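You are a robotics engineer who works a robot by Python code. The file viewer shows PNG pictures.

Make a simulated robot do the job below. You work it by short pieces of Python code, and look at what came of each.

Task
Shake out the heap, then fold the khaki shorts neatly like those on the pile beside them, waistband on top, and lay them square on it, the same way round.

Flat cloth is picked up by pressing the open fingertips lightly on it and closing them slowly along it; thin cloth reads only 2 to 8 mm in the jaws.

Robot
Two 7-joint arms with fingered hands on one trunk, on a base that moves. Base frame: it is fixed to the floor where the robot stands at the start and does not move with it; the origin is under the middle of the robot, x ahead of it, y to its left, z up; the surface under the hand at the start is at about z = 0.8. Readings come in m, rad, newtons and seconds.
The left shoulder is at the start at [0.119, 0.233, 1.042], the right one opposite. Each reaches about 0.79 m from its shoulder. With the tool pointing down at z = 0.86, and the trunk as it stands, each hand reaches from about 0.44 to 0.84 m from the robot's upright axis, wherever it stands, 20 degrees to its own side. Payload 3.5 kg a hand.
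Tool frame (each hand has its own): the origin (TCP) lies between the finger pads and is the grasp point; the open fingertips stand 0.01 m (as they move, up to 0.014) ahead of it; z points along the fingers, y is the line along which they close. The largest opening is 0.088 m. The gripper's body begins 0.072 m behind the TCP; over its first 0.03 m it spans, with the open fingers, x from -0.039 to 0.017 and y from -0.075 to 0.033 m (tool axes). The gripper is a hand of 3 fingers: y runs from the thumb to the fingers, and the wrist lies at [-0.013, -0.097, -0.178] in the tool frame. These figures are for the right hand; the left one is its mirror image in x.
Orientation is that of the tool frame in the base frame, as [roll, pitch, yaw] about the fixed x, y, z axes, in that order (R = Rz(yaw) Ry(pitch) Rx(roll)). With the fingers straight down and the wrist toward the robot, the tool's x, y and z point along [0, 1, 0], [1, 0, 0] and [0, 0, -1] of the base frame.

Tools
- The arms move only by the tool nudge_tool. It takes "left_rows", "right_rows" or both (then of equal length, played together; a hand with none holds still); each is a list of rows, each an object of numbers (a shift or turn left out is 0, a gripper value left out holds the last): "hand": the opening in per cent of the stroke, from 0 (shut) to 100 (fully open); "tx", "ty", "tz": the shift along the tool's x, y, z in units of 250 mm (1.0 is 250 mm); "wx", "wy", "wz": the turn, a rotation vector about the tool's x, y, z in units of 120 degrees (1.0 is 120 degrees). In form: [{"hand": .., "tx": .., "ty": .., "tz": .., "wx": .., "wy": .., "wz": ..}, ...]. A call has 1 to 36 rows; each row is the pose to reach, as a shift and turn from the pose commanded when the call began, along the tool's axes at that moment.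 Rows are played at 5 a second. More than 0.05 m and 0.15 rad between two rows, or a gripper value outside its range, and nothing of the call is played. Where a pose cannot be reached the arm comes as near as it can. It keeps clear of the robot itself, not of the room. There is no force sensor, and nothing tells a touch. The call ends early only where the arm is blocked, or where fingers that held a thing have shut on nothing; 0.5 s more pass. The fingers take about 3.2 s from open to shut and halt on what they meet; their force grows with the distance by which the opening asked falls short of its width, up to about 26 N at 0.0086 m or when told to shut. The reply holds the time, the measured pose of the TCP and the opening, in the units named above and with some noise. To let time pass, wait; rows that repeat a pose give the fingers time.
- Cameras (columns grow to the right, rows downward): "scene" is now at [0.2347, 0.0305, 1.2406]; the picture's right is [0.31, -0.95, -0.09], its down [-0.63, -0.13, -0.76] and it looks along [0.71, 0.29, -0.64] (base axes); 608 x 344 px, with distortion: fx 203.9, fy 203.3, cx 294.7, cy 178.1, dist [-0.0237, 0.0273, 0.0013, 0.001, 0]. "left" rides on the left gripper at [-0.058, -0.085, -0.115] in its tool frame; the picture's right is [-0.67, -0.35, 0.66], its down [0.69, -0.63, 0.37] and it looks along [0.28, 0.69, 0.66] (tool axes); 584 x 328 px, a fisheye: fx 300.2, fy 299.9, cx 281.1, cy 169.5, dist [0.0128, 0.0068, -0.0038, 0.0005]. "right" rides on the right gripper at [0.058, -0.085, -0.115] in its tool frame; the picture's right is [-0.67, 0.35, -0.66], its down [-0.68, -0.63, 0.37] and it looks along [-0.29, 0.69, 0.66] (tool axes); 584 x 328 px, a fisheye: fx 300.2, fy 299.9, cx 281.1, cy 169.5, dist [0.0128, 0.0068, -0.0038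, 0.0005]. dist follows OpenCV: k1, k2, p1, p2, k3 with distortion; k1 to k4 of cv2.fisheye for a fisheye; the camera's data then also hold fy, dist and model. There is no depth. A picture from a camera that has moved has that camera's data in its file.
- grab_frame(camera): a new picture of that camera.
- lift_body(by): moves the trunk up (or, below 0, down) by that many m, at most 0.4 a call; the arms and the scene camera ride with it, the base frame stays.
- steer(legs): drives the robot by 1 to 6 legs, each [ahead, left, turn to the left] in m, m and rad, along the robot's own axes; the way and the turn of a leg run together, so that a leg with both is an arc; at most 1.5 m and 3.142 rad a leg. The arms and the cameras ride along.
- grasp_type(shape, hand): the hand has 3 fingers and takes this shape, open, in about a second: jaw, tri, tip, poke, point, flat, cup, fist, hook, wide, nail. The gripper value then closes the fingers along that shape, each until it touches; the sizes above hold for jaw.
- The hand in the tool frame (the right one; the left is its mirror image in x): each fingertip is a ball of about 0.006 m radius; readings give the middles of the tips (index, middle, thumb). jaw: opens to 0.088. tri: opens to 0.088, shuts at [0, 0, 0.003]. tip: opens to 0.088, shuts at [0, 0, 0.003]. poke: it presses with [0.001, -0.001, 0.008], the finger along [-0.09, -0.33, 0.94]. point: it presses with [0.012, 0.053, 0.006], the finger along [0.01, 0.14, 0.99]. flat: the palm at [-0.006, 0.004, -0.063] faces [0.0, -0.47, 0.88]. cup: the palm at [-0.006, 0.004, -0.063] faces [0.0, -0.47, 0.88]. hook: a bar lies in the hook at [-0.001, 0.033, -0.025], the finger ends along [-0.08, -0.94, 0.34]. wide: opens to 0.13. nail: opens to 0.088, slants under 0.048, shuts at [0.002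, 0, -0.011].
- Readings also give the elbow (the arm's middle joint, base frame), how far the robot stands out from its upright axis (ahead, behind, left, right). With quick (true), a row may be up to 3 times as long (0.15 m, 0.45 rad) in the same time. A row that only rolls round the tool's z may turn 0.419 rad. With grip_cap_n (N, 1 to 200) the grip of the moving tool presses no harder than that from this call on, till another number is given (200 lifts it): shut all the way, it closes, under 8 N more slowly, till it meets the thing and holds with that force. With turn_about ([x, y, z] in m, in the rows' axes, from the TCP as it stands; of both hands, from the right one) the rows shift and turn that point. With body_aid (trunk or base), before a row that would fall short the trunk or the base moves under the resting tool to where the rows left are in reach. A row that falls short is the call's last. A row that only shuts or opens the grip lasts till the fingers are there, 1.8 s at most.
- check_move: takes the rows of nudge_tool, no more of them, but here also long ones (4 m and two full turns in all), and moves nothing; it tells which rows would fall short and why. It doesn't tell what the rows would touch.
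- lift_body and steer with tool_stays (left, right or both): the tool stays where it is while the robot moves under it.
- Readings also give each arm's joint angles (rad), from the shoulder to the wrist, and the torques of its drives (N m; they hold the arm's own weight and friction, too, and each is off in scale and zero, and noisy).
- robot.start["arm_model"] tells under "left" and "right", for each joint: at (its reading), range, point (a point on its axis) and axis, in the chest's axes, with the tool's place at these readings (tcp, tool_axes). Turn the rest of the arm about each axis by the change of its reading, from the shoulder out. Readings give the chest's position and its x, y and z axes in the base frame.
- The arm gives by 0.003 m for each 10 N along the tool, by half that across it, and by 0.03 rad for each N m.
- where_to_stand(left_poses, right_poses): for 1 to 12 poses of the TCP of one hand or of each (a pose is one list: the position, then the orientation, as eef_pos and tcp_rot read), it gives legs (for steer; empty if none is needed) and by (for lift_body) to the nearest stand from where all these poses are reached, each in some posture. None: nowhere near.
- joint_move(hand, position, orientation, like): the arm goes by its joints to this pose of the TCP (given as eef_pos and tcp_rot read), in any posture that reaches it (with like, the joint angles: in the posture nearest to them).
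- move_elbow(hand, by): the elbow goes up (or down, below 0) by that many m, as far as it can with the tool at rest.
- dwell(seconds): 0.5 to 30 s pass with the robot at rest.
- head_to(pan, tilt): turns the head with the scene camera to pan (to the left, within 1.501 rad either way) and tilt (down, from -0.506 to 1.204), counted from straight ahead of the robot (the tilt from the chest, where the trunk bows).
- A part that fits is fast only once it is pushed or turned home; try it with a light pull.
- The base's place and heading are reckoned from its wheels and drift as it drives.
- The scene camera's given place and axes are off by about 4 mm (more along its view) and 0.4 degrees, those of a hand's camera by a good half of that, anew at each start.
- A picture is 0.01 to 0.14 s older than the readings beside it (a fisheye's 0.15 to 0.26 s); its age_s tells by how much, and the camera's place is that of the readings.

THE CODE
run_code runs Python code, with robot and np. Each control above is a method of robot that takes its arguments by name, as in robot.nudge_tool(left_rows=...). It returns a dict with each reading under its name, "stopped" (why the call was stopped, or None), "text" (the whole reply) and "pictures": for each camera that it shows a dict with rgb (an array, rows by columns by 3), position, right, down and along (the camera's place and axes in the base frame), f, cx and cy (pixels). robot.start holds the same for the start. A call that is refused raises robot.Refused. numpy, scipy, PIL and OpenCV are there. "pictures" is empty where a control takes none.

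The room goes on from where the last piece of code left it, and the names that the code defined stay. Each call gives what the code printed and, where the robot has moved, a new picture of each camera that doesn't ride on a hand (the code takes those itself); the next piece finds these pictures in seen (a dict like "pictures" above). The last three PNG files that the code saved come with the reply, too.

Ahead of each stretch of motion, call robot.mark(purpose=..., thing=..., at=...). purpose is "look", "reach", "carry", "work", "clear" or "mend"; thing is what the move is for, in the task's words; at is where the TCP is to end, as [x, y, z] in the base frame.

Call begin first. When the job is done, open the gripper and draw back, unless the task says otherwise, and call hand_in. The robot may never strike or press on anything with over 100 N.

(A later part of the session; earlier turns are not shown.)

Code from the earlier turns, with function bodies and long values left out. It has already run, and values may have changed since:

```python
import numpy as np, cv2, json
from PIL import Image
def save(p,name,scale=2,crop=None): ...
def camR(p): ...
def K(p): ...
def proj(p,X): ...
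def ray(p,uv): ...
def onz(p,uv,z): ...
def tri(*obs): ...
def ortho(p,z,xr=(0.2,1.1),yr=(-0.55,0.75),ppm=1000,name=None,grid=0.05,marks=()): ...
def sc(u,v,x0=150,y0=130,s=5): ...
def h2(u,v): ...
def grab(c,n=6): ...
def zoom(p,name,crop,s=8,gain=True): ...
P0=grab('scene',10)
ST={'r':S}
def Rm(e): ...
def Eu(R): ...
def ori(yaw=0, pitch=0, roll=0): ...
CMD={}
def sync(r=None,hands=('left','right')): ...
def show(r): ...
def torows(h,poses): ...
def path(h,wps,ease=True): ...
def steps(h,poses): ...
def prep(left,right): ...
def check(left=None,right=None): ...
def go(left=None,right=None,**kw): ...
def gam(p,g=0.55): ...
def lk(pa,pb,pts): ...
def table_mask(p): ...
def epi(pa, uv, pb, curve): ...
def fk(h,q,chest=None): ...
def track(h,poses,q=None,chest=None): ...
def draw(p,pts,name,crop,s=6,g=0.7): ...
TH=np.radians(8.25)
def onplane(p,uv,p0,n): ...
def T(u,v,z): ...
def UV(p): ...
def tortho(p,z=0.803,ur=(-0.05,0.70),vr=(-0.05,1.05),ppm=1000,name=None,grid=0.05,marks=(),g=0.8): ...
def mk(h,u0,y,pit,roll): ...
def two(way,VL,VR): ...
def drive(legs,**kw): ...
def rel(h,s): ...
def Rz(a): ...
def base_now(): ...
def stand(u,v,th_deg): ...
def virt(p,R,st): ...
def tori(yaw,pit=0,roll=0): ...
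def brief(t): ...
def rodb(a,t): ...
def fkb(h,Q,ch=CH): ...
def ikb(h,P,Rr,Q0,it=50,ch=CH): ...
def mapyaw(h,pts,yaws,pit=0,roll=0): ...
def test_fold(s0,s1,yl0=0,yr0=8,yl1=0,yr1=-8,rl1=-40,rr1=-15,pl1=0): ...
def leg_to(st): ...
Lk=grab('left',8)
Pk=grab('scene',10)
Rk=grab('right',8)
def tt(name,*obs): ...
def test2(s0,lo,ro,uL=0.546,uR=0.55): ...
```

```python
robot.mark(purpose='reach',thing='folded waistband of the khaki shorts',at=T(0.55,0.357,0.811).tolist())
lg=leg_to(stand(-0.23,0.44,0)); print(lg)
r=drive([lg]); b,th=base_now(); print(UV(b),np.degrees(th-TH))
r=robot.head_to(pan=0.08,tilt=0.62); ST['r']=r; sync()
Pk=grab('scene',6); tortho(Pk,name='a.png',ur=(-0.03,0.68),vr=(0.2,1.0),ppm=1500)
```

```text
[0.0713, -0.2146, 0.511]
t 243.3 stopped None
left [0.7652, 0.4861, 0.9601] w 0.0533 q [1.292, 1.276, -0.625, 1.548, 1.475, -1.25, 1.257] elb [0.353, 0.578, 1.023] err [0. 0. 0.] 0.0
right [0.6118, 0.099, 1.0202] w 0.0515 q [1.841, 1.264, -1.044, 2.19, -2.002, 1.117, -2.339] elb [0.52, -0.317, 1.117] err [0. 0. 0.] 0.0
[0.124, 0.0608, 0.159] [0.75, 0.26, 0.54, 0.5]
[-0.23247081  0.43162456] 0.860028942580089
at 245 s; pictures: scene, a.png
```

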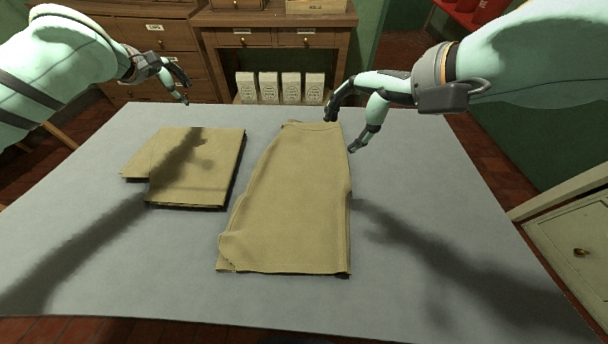

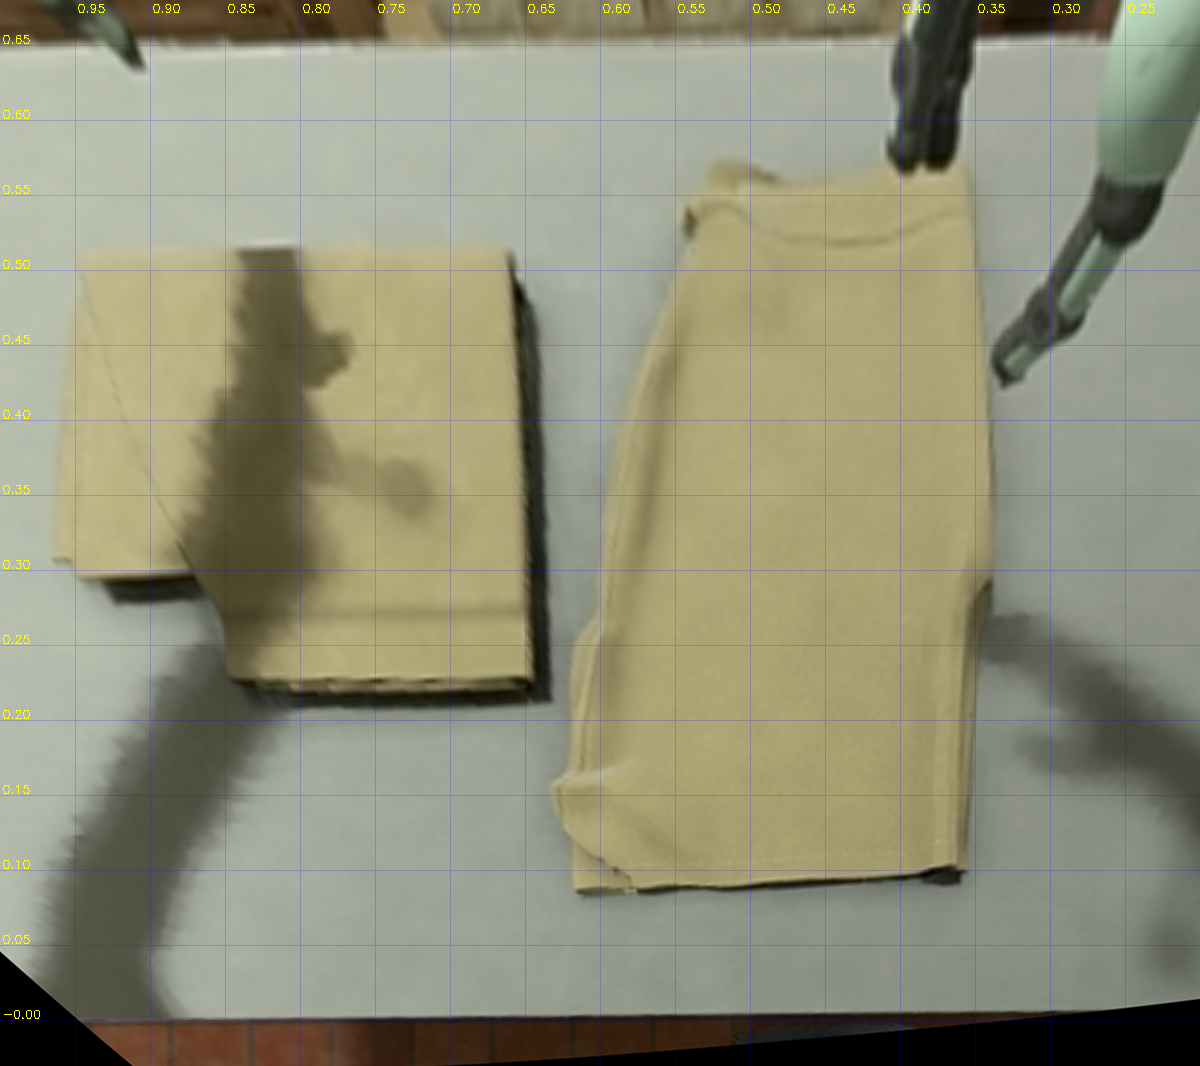

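```python
LO,RO=(-18,0,-4),(-18,0,22)
pl=path('left',[(14,T(0.535,0.515,0.875),tori(*LO),75)])
pr=path('right',[(14,T(0.535,0.355,0.878),tori(*RO),75)])
r=check(left=pl,right=pr)
if 'every row' in r['text']:
    r=go(left=pl,right=pr)
    Lk=grab('left',5); Rk=grab('right',5)
    a=tortho(Lk,z=0.805,ur=(0.46,0.64),vr=(0.42,0.60),ppm=3300,grid=0.02); b=tortho(Rk,z=0.815,ur=(0.46,0.64),vr=(0.28,0.46),ppm=3300,grid=0.02)
    k=min(a.shape[0],b.shape[0]); Image.fromarray(np.hstack([a[:k],b[:k]])).save('a.png')
    save(gam(Lk,0.7),'b.png',2); save(gam(Rk,0.7),'c.png',2)
```

```text
{'left': (np.float64(0.0208), 0.049), 'right': (np.float64(0.0244), 0.065)}
every row is in reach
left fingertips at the last pose, as now bent (base frame): [[0.902, 0.243, 0.871], [0.905, 0.257, 0.871], [0.839, 0.259, 0.872]]
right fingertips at the last pose, as now bent (base frame): [[0.927, 0.097, 0.878], [0.925, 0.083, 0.872], [0.862, 0.102, 0.876]]
t 248.5 stopped None
left [0.8719, 0.2536, 0.8748] w 0.0673 q [1.688, 0.483, -0.831, 0.744, 1.454, -1.309, 0.618] elb [0.503, 0.375, 1.015] err [ 0.0003  0.0002 -0.0002] 0.005
right [0.8944, 0.0957, 0.8784] w 0.0655 q [1.77, 0.709, -1.297, 1.086, -2.335, 1.138, -2.089] elb [0.581, -0.174, 1.047] err [-0.0001  0.0006  0.0004] 0.004
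at 249 s; pictures: scene, a.png, b.png, c.png
```

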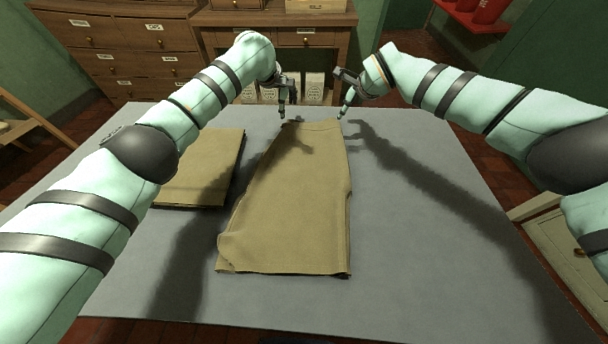

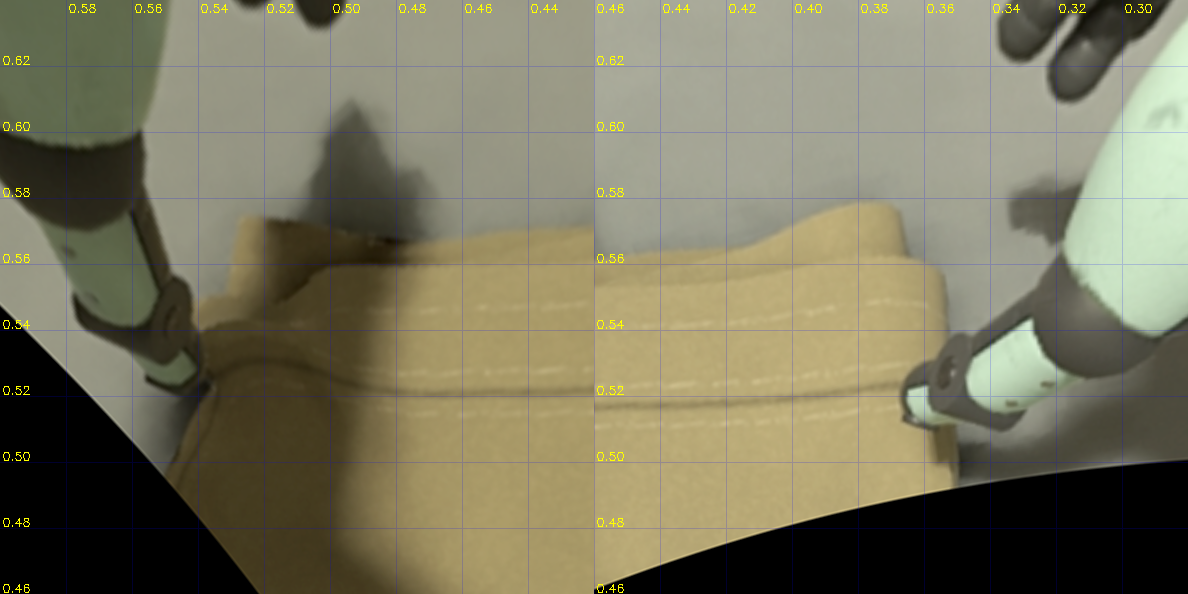

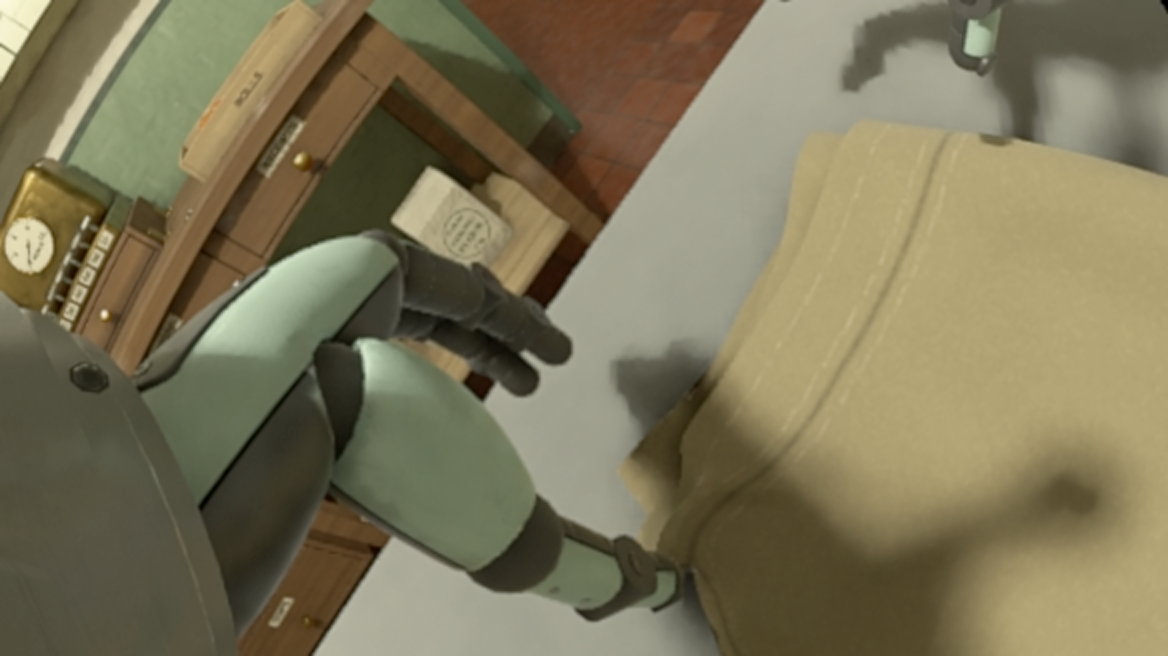

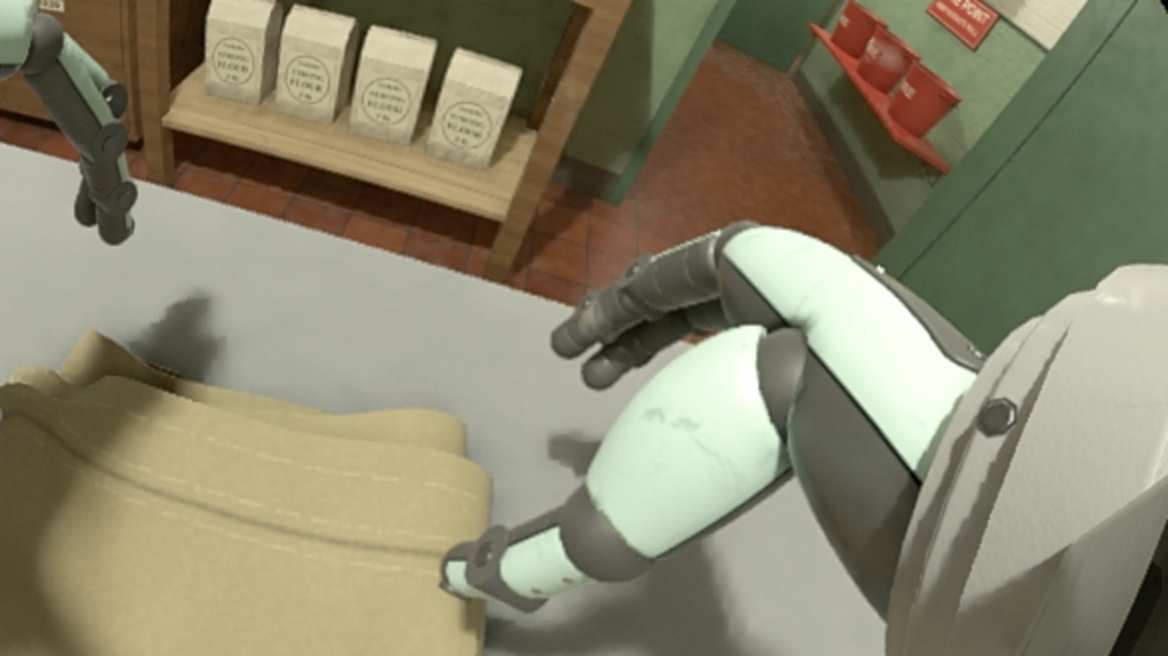

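```python
ps=grab('scene',4); pl=grab('left',4); pr=grab('right',4)
save(ps,'s.png',2); save(pl,'l.png',2); save(pr,'r.png',2)
print({h:(UV(CMD[h][0]),CMD[h][0][2],CMD[h][2]) for h in CMD})
print(base_now())
```

```text
{'left': (array([0.535, 0.515]), np.float64(0.875), np.float64(75.0)), 'right': (array([0.535, 0.355]), np.float64(0.878), np.float64(75.0))}
(array([0.124 , 0.0608, 0.    ]), 0.159)
at 249 s; pictures: s.png, l.png, r.png
```

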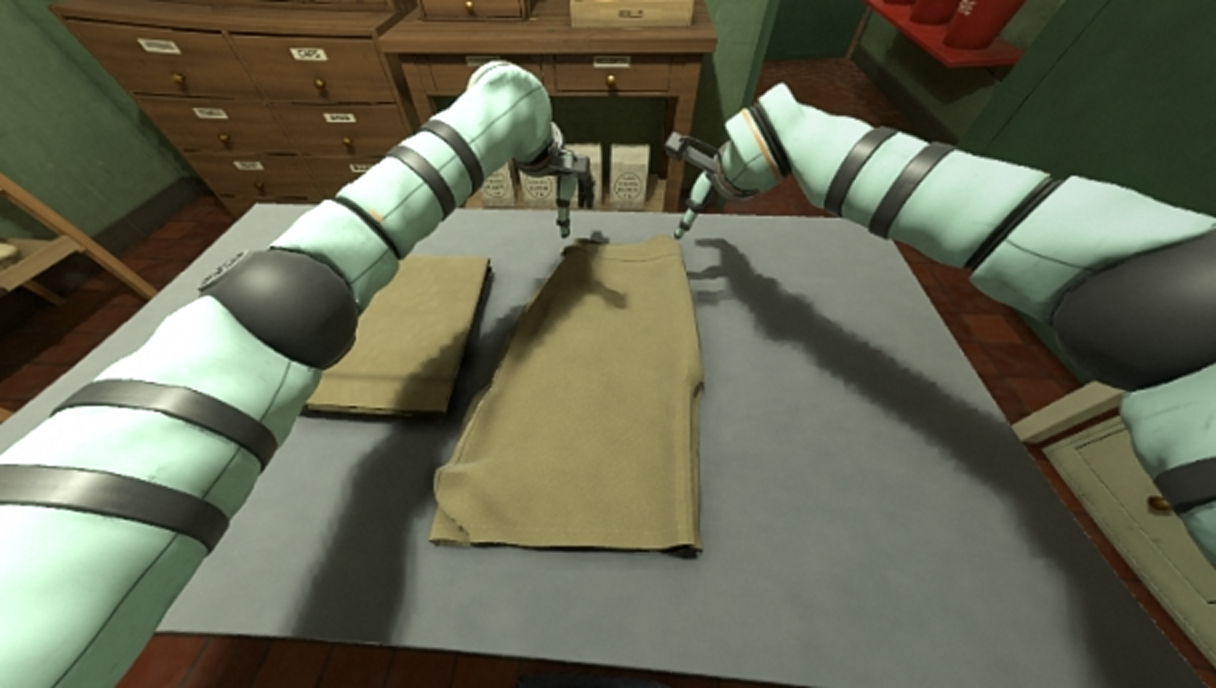

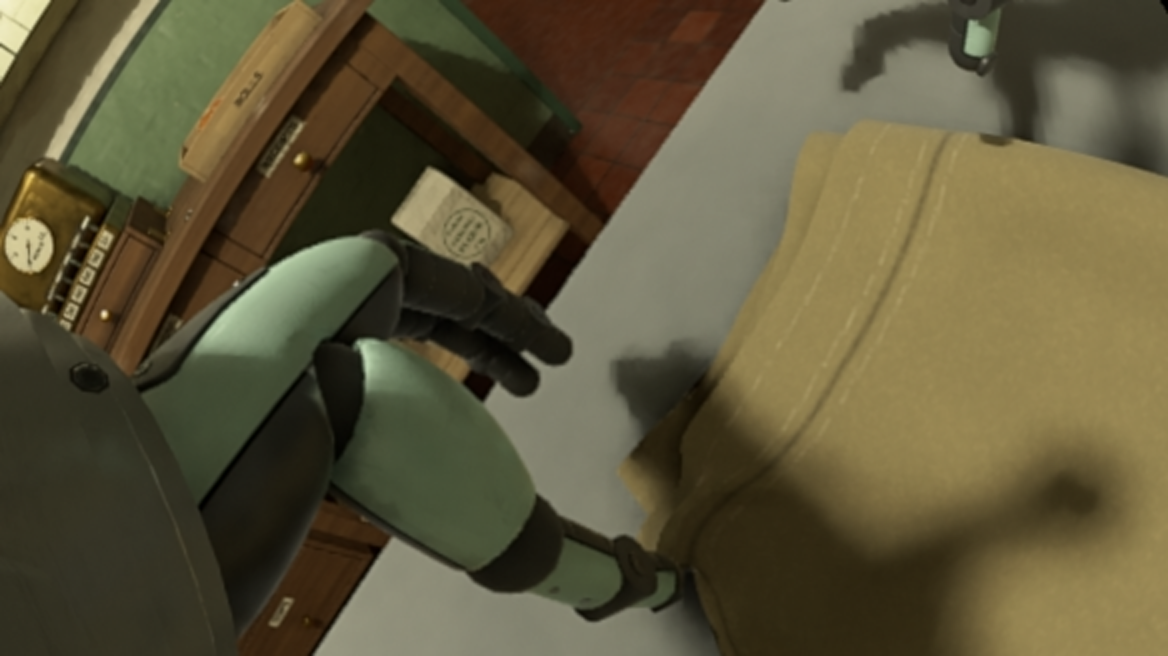

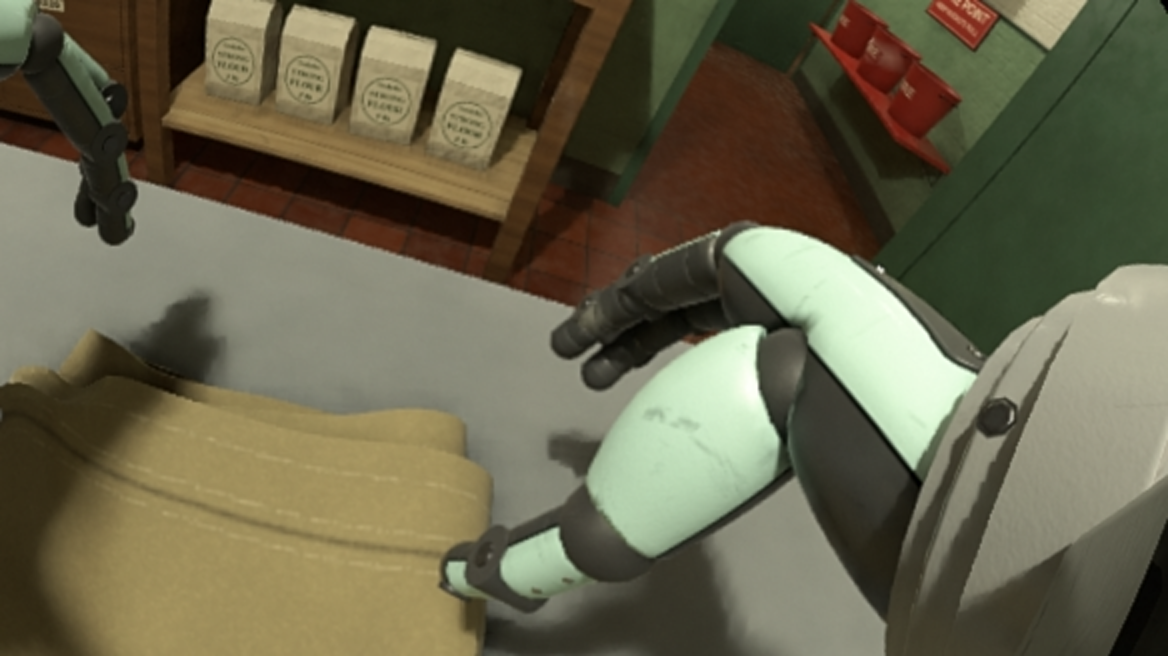

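```python
tortho(ps,z=0.806,ur=(-0.02,0.68),vr=(0.2,1.0),ppm=1300,name='o1.png')
tortho(pl,z=0.81,ur=(0.42,0.64),vr=(0.30,0.62),ppm=3200,name='o2.png',grid=0.02)
tortho(pr,z=0.81,ur=(0.42,0.64),vr=(0.30,0.62),ppm=3200,name='o3.png',grid=0.02)
```

```text
at 249 s; pictures: o1.png, o2.png, o3.png
```

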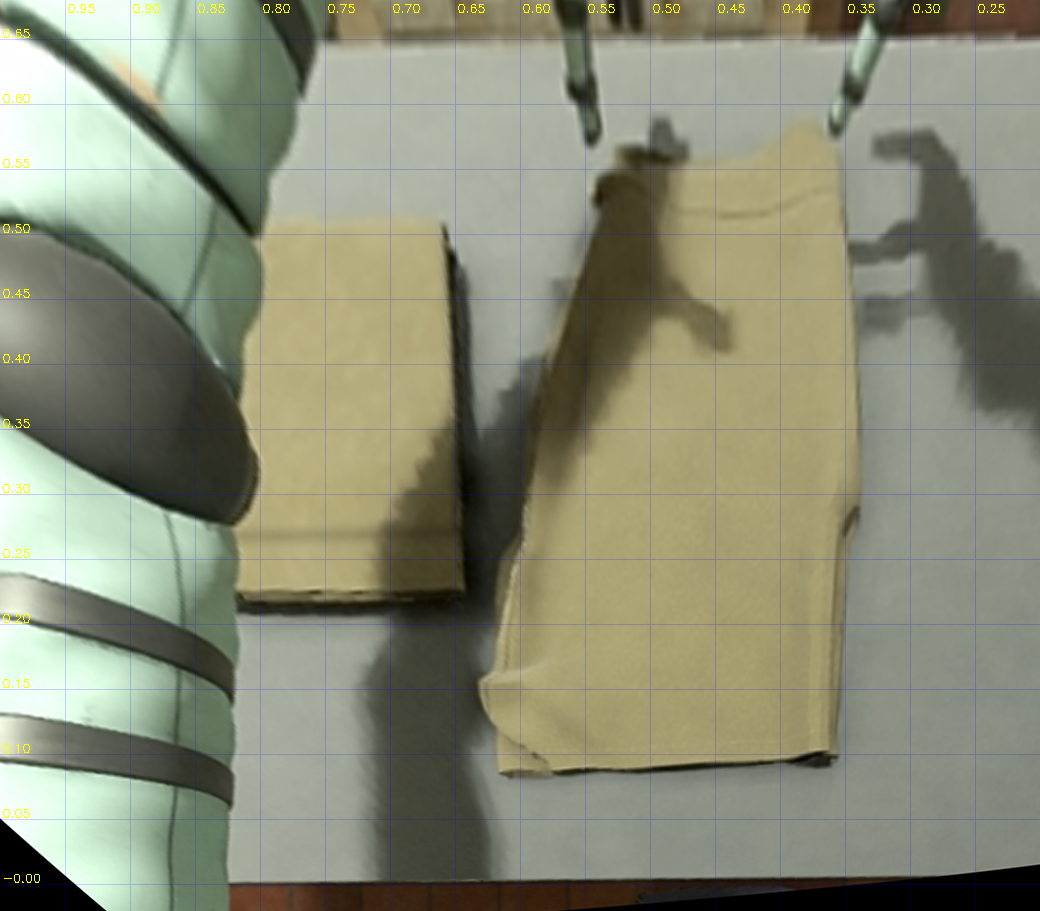

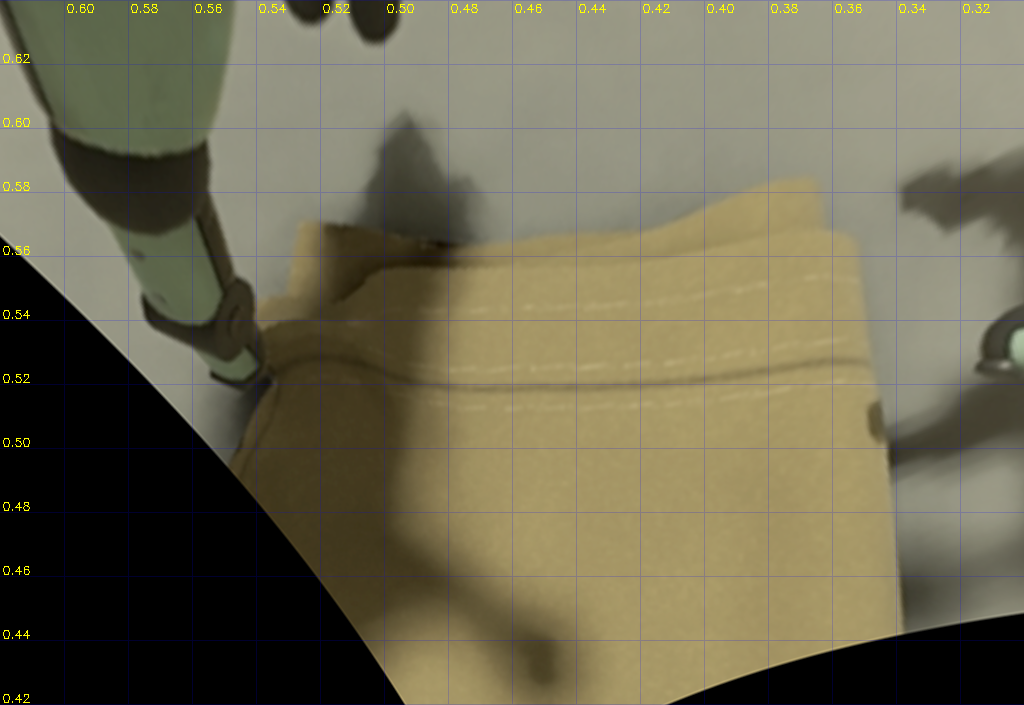

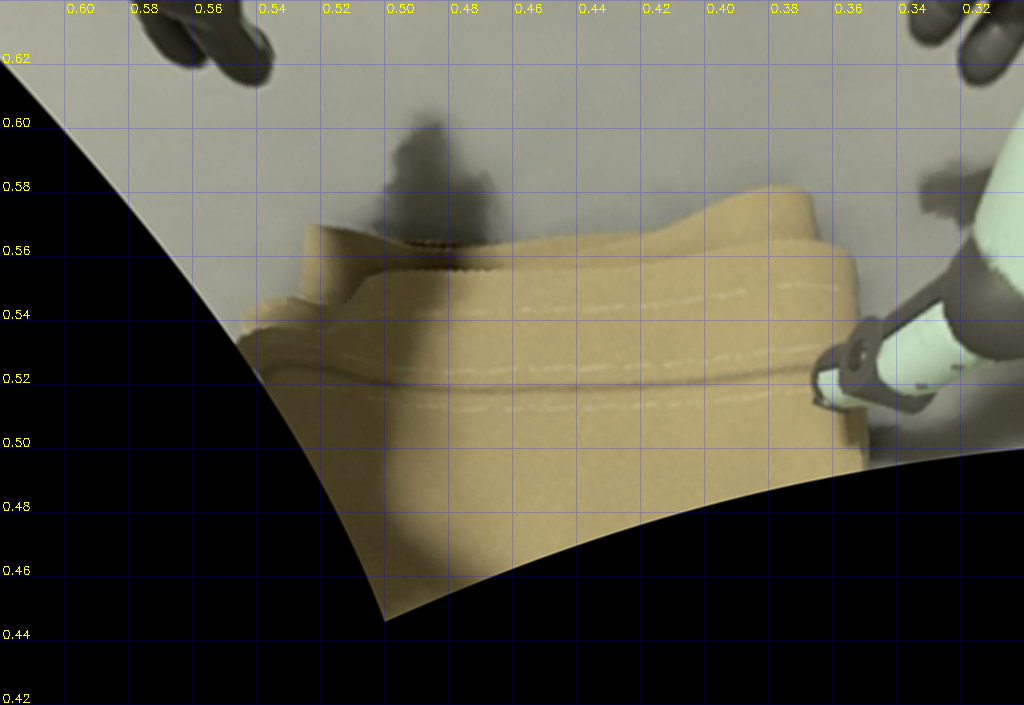

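```python
zoom(gam(pr,0.7),'z1.png',(0,140,140,240),8)
zoom(gam(pl,0.6),'z2.png',(280,160,400,320),6)
def tips(p,R,g,h):
    d=0.0065+0.043*g/100; s=1 if h=='right' else -1
    out=[]
    for q in ([0.005*s,d,0.002],[-0.009*s,d,0.003],[0,-d,0.001]):
        w=p+R@np.array(q); out.append(np.round([*UV(w),w[2]],4))
    return np.array(out)
print(tips(T(0.546,0.517,0.808),tori(*LO),75,'left'))
print(tips(T(0.553,0.364,0.809),tori(*RO),75,'right'))
```

```text
[[0.5813 0.5001 0.8064]
 [0.5856 0.5134 0.8044]
 [0.5091 0.5289 0.807 ]]
[[0.5915 0.3571 0.809 ]
 [0.5876 0.3452 0.8028]
 [0.5163 0.3763 0.8081]]
at 249 s; pictures: z1.png, z2.png
```

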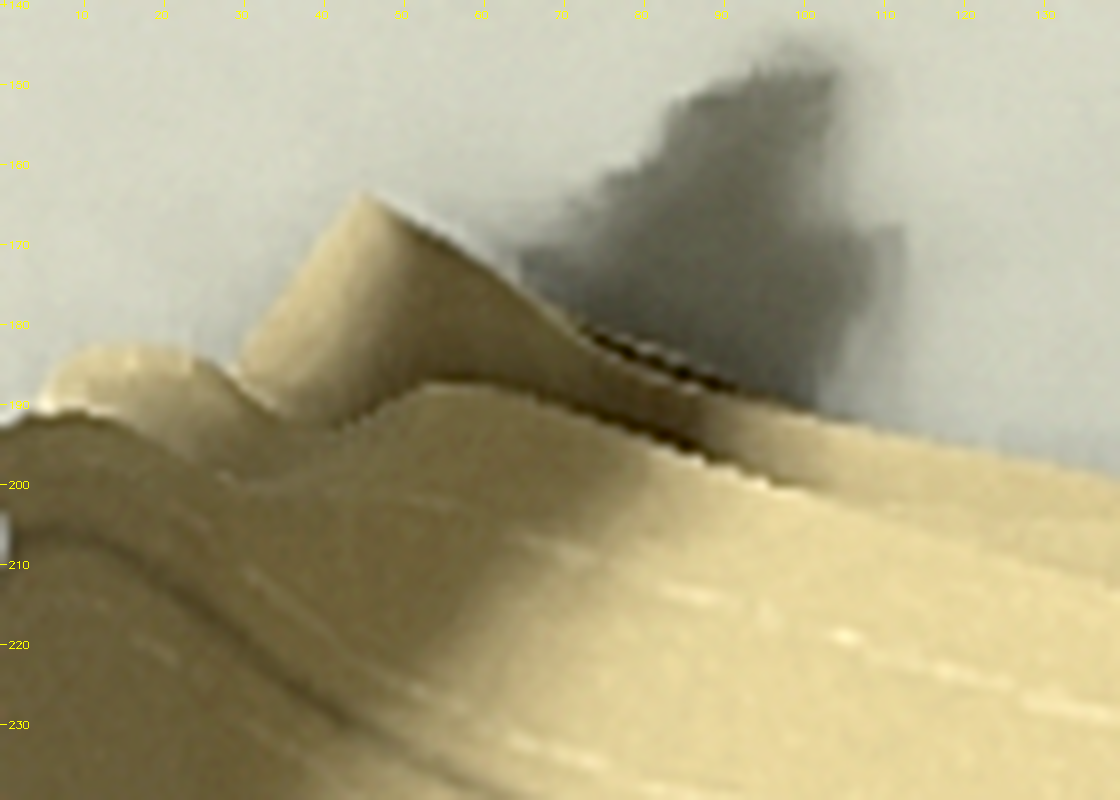

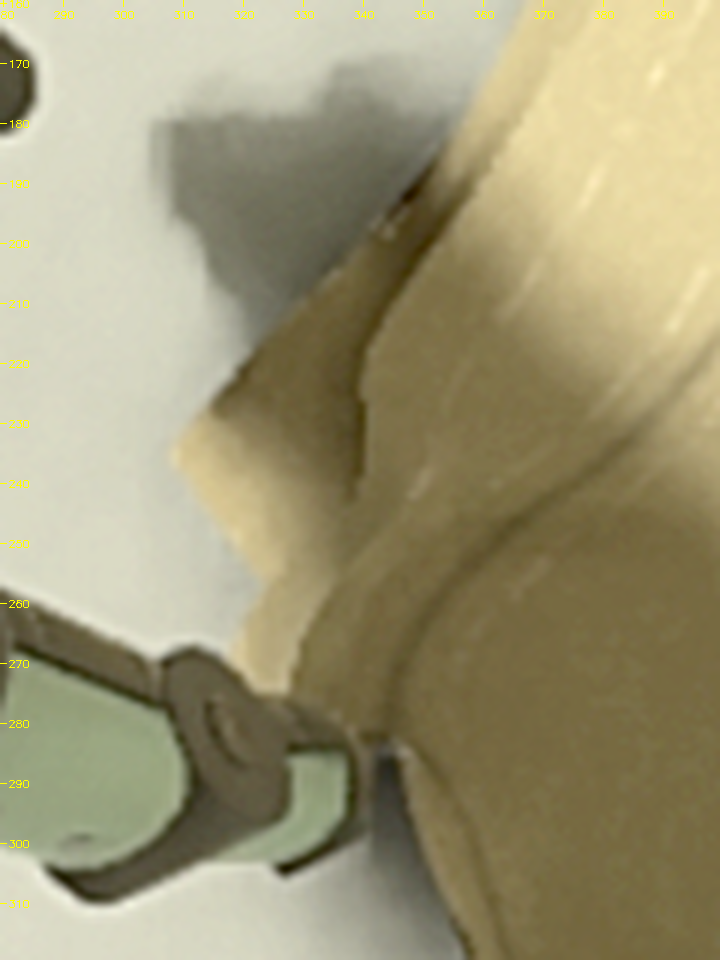

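```python
robot.mark(purpose='reach',thing='waistband of the khaki shorts',at=[float(x) for x in T(0.546,0.516,0.808)])
L=path('left',[(4,T(0.546,0.516,0.830),None,75),(8,T(0.546,0.516,0.8085),None,75)])
R_=path('right',[(4,T(0.555,0.364,0.834),None,72),(8,T(0.555,0.364,0.8112),None,72)])
r=check(left=L,right=R_)
if 'every row' in r['text']:
    r=go(left=L,right=R_)
    pl=grab('left',3); pr=grab('right',3); save(gam(pl,0.75),'l.png',2); save(gam(pr,0.75),'r.png',2)
```

```text
{'left': (np.float64(0.0153), 0.0), 'right': (np.float64(0.0166), 0.0)}
every row is in reach
left fingertips at the last pose, as now bent (base frame): [[0.919, 0.245, 0.805], [0.922, 0.258, 0.805], [0.843, 0.263, 0.805]]
right fingertips at the last pose, as now bent (base frame): [[0.952, 0.107, 0.81], [0.949, 0.094, 0.805], [0.874, 0.115, 0.809]]
t 250.4 stopped None
left [0.8822, 0.2561, 0.8127] w 0.0663 q [1.658, 0.365, -0.822, 0.499, 1.405, -1.129, 0.417] elb [0.505, 0.344, 0.996] err [-0.0001  0.0001  0.0042] 0.007
right [0.9128, 0.1069, 0.8133] w 0.0637 q [1.686, 0.553, -1.295, 0.841, -2.32, 0.976, -2.119] elb [0.58, -0.137, 1.008] err [-0.0002  0.      0.0021] 0.006
at 250 s; pictures: scene, l.png, r.png
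```

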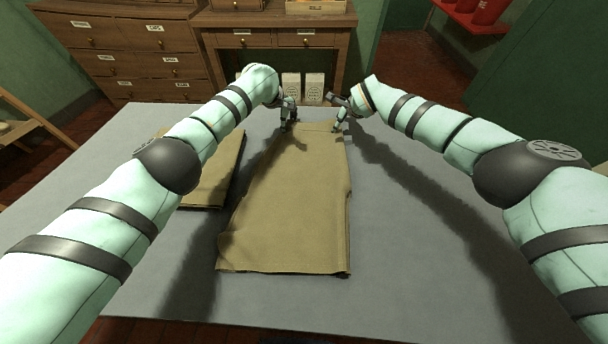

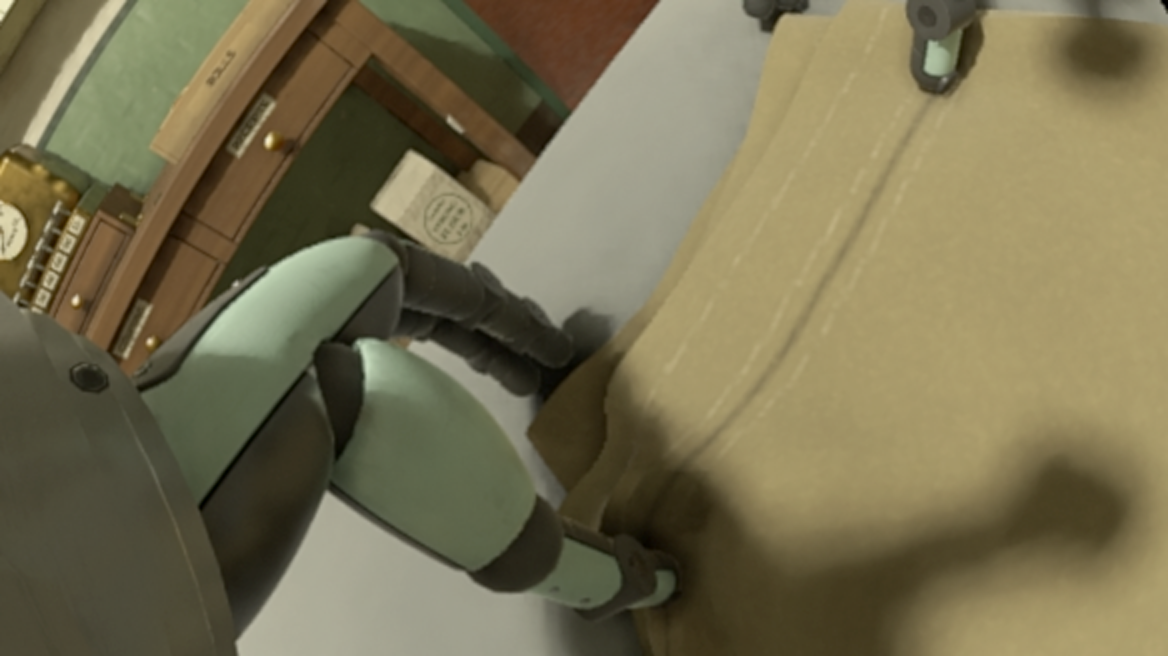

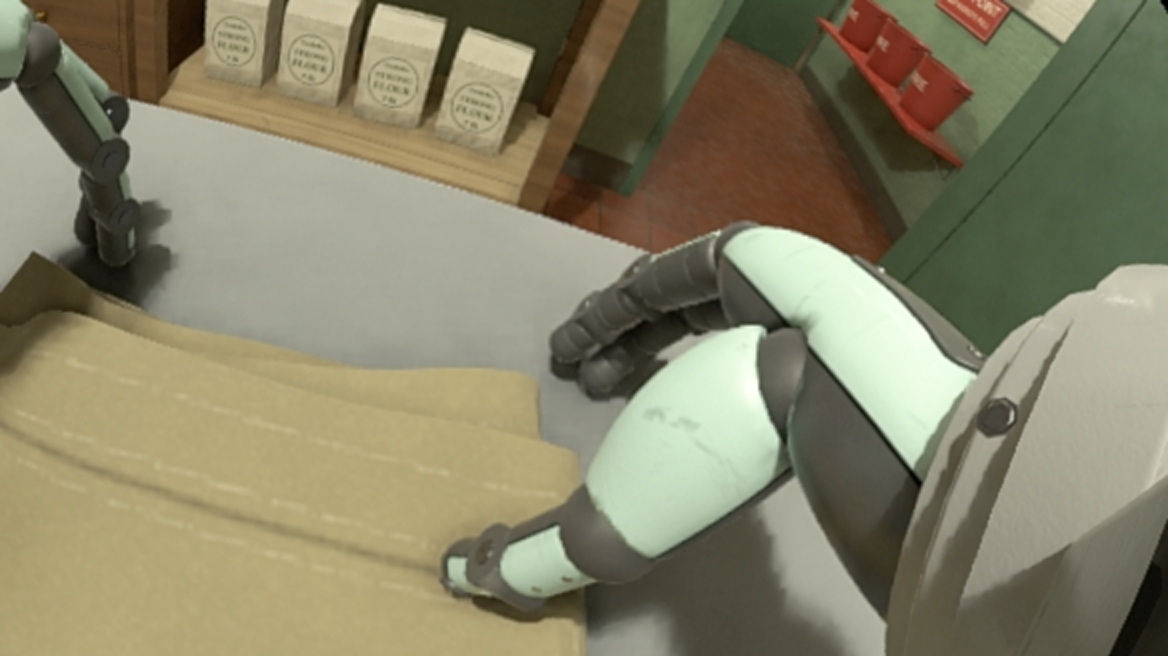

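```python
def thumb_at(R,g,thumb):
    d=0.0065+0.043*g/100
    return thumb-R@np.array([0,-d,0.001])
def thumb_of(h):
    p,R,g=CMD[h]; d=0.0065+0.043*g/100
    return p+R@np.array([0,-d,0.001])
TH_L=thumb_of('left'); TH_R=thumb_of('right')
print(UV(TH_L),TH_L[2],UV(TH_R),TH_R[2])
RL=tori(-18,-3.5,-2); RR=tori(-18,-1.5,22)
def sweep(h,R,th,gs,zs):
    out=[]
    for g,z in zip(gs,zs):
        p=thumb_at(R,g,th); p[2]=z; out.append((p,R,g))
    return out
gsL=[72,66,60,54,48,42]; gsR=[69,64,58,53,47,42]
L=sweep('left',RL,TH_L,gsL,[0.8085]*6); R_=sweep('right',RR,TH_R,gsR,[0.811]*6)
print(tips(*L[0],'left'),tips(*L[-1],'left'),tips(*R_[-1],'right'))
r=check(left=L,right=R_)
if 'every row' in r['text']:
    r=go(left=L,right=R_)
    pl=grab('left',3); pr=grab('right',3); save(gam(pl,0.7),'l.png',2); save(gam(pr,0.7),'r.png',2)
```

```text
[0.509125   0.52790807] 0.8075024359497401 [0.51948918 0.37593205] 0.8102728161454333
[[0.5786 0.5    0.8044]
 [0.5829 0.5133 0.8029]
 [0.5091 0.5279 0.8098]] [[0.5542 0.508  0.8052]
 [0.5584 0.5213 0.8037]
 [0.5091 0.5279 0.809 ]] [[0.5678 0.3655 0.8104]
 [0.5637 0.3536 0.8042]
 [0.5195 0.3759 0.8107]]
{'left': (np.float64(0.0026), 0.07), 'right': (np.float64(0.0026), 0.026)}
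every row is in reach
left fingertips at the last pose, as now bent (base frame): [[0.905, 0.247, 0.802], [0.908, 0.261, 0.803], [0.83, 0.266, 0.808]]
right fingertips at the last pose, as now bent (base frame): [[0.939, 0.109, 0.809], [0.936, 0.096, 0.804], [0.863, 0.117, 0.809]]
t 252.1 stopped None
left [0.8687, 0.2586, 0.8114] w 0.0309 q [1.651, 0.414, -0.902, 0.606, 1.449, -1.211, 0.511] elb [0.504, 0.358, 0.995] err [0.0004 0.0002 0.0029] 0.005
right [0.901, 0.109, 0.8144] w 0.0445 q [1.689, 0.586, -1.309, 0.923, -2.334, 1.016, -2.079] elb [0.581, -0.146, 1.011] err [ 0.0007 -0.0001  0.0034] 0.01
at 255 s; pictures: scene, l.png, r.png
```

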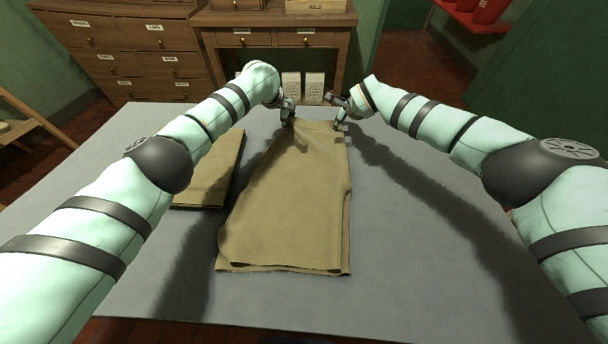

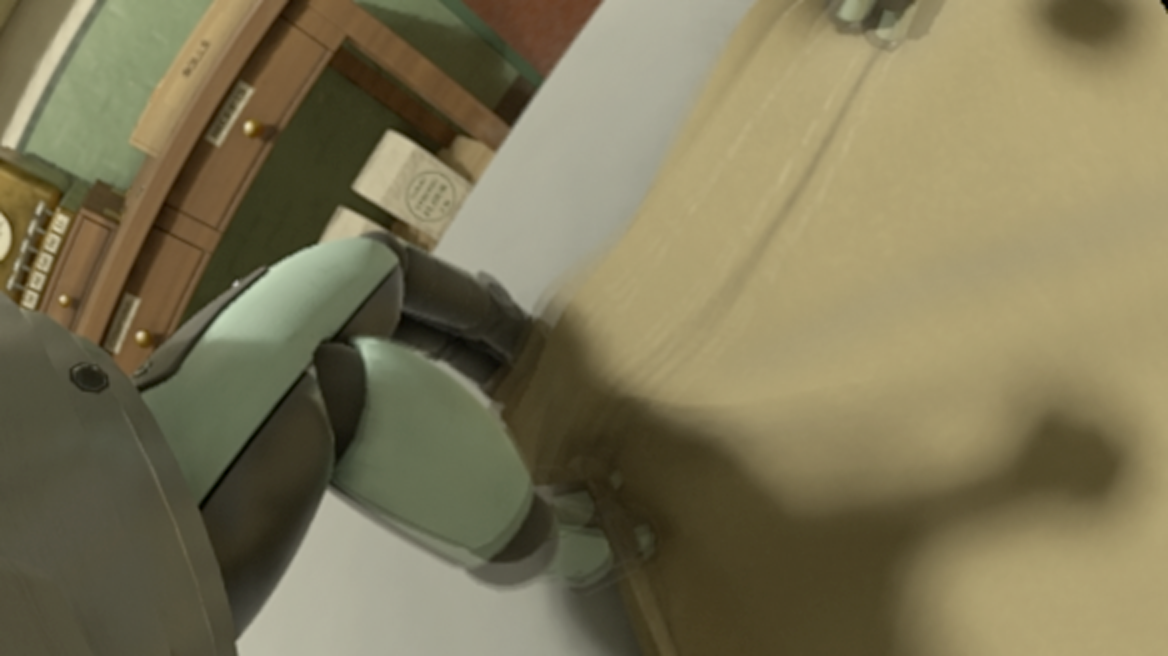

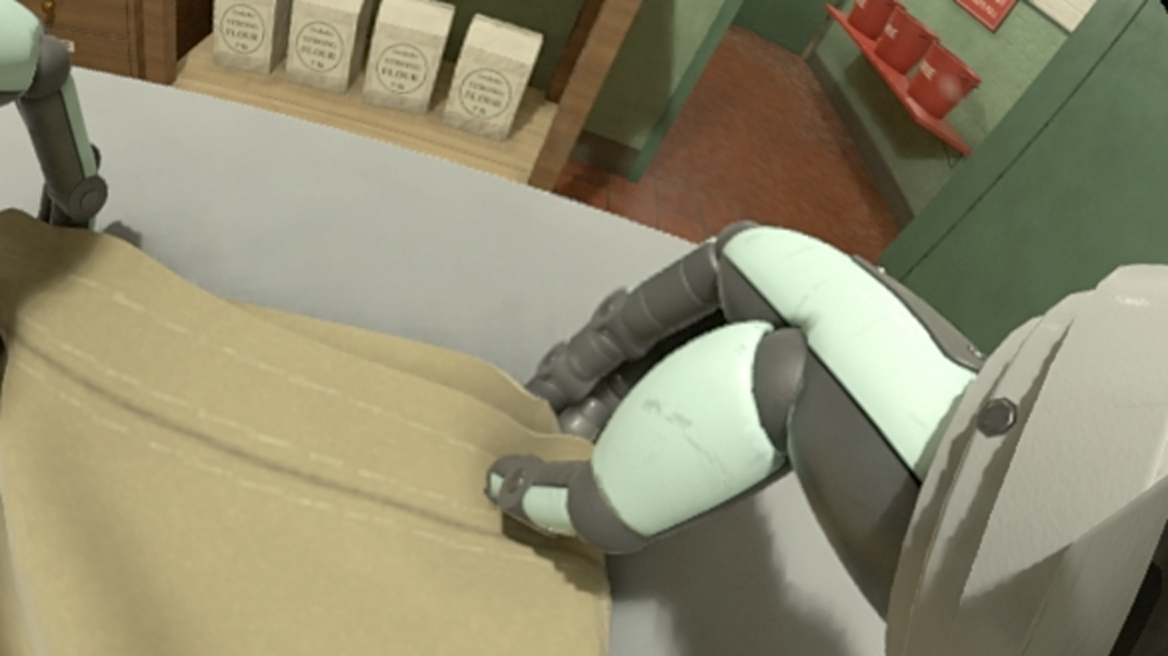

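```python
print(ST['r']['text'][:1500])
ps=grab('scene',3); pl=grab('left',3); pr=grab('right',3); save(gam(pl,0.7),'l.png',2); save(gam(pr,0.7),'r.png',2)
tortho(ps,z=0.806,ur=(-0.02,0.68),vr=(0.2,1.0),ppm=1300,name='o1.png')
```

```text
time_s: 252.1
left_eef_pos: [0.8687, 0.2586, 0.8114]
left_tcp_rot: [-3.08, 0.035, 1.398]
left_gripper_width: 0.0309
left_shape: jaw
left_fingertips: [[-0.0046, 0.0216, 0.0032], [0.0092, 0.0229, 0.0029], [-0.0008, -0.0189, 0.002]]
left_joint angles: [1.651, 0.414, -0.902, 0.606, 1.449, -1.211, 0.511]
left_joint torques: [13.49, 3.48, 2.17, 0.67, 0.07, -0.38, -0.06]
left_elbow: [0.504, 0.358, 0.995]
right_eef_pos: [0.901, 0.109, 0.8144]
right_tcp_rot: [-3.123, -0.384, 1.398]
right_gripper_width: 0.0445
right_shape: jaw
right_fingertips: [[0.0059, 0.0245, 0.0031], [-0.009, 0.0232, 0.0046], [-0.0011, -0.0329, 0.0029]]
right_joint angles: [1.689, 0.586, -1.309, 0.923, -2.334, 1.016, -2.079]
right_joint torques: [11.05, 2.93, 2.2, 0.96, 0.57, 0.68, -0.13]
right_elbow: [0.581, -0.146, 1.011]
left joints allow a turn about the tool's z of: [0.175, -0.698]
right joints allow a turn about the tool's z of: [0.524, -0.524]
trunk travel left (down, up): [-0.122, 0.332]
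robot x, y, heading: [0.124, 0.0608, 0.159]
stands out: [0.82, 0.26, 0.31, 0.34]
chest position: [0.1854, 0.0723, 1.0351]
chest axes: [[0.9457, 0.1473, -0.2898], [-0.1539, 0.9881, 0.0002], [0.2864, 0.0444, 0.9571]]
head pan, tilt: [0.079, 0.62]
at 255 s; pictures: l.png, r.png, o1.png
```

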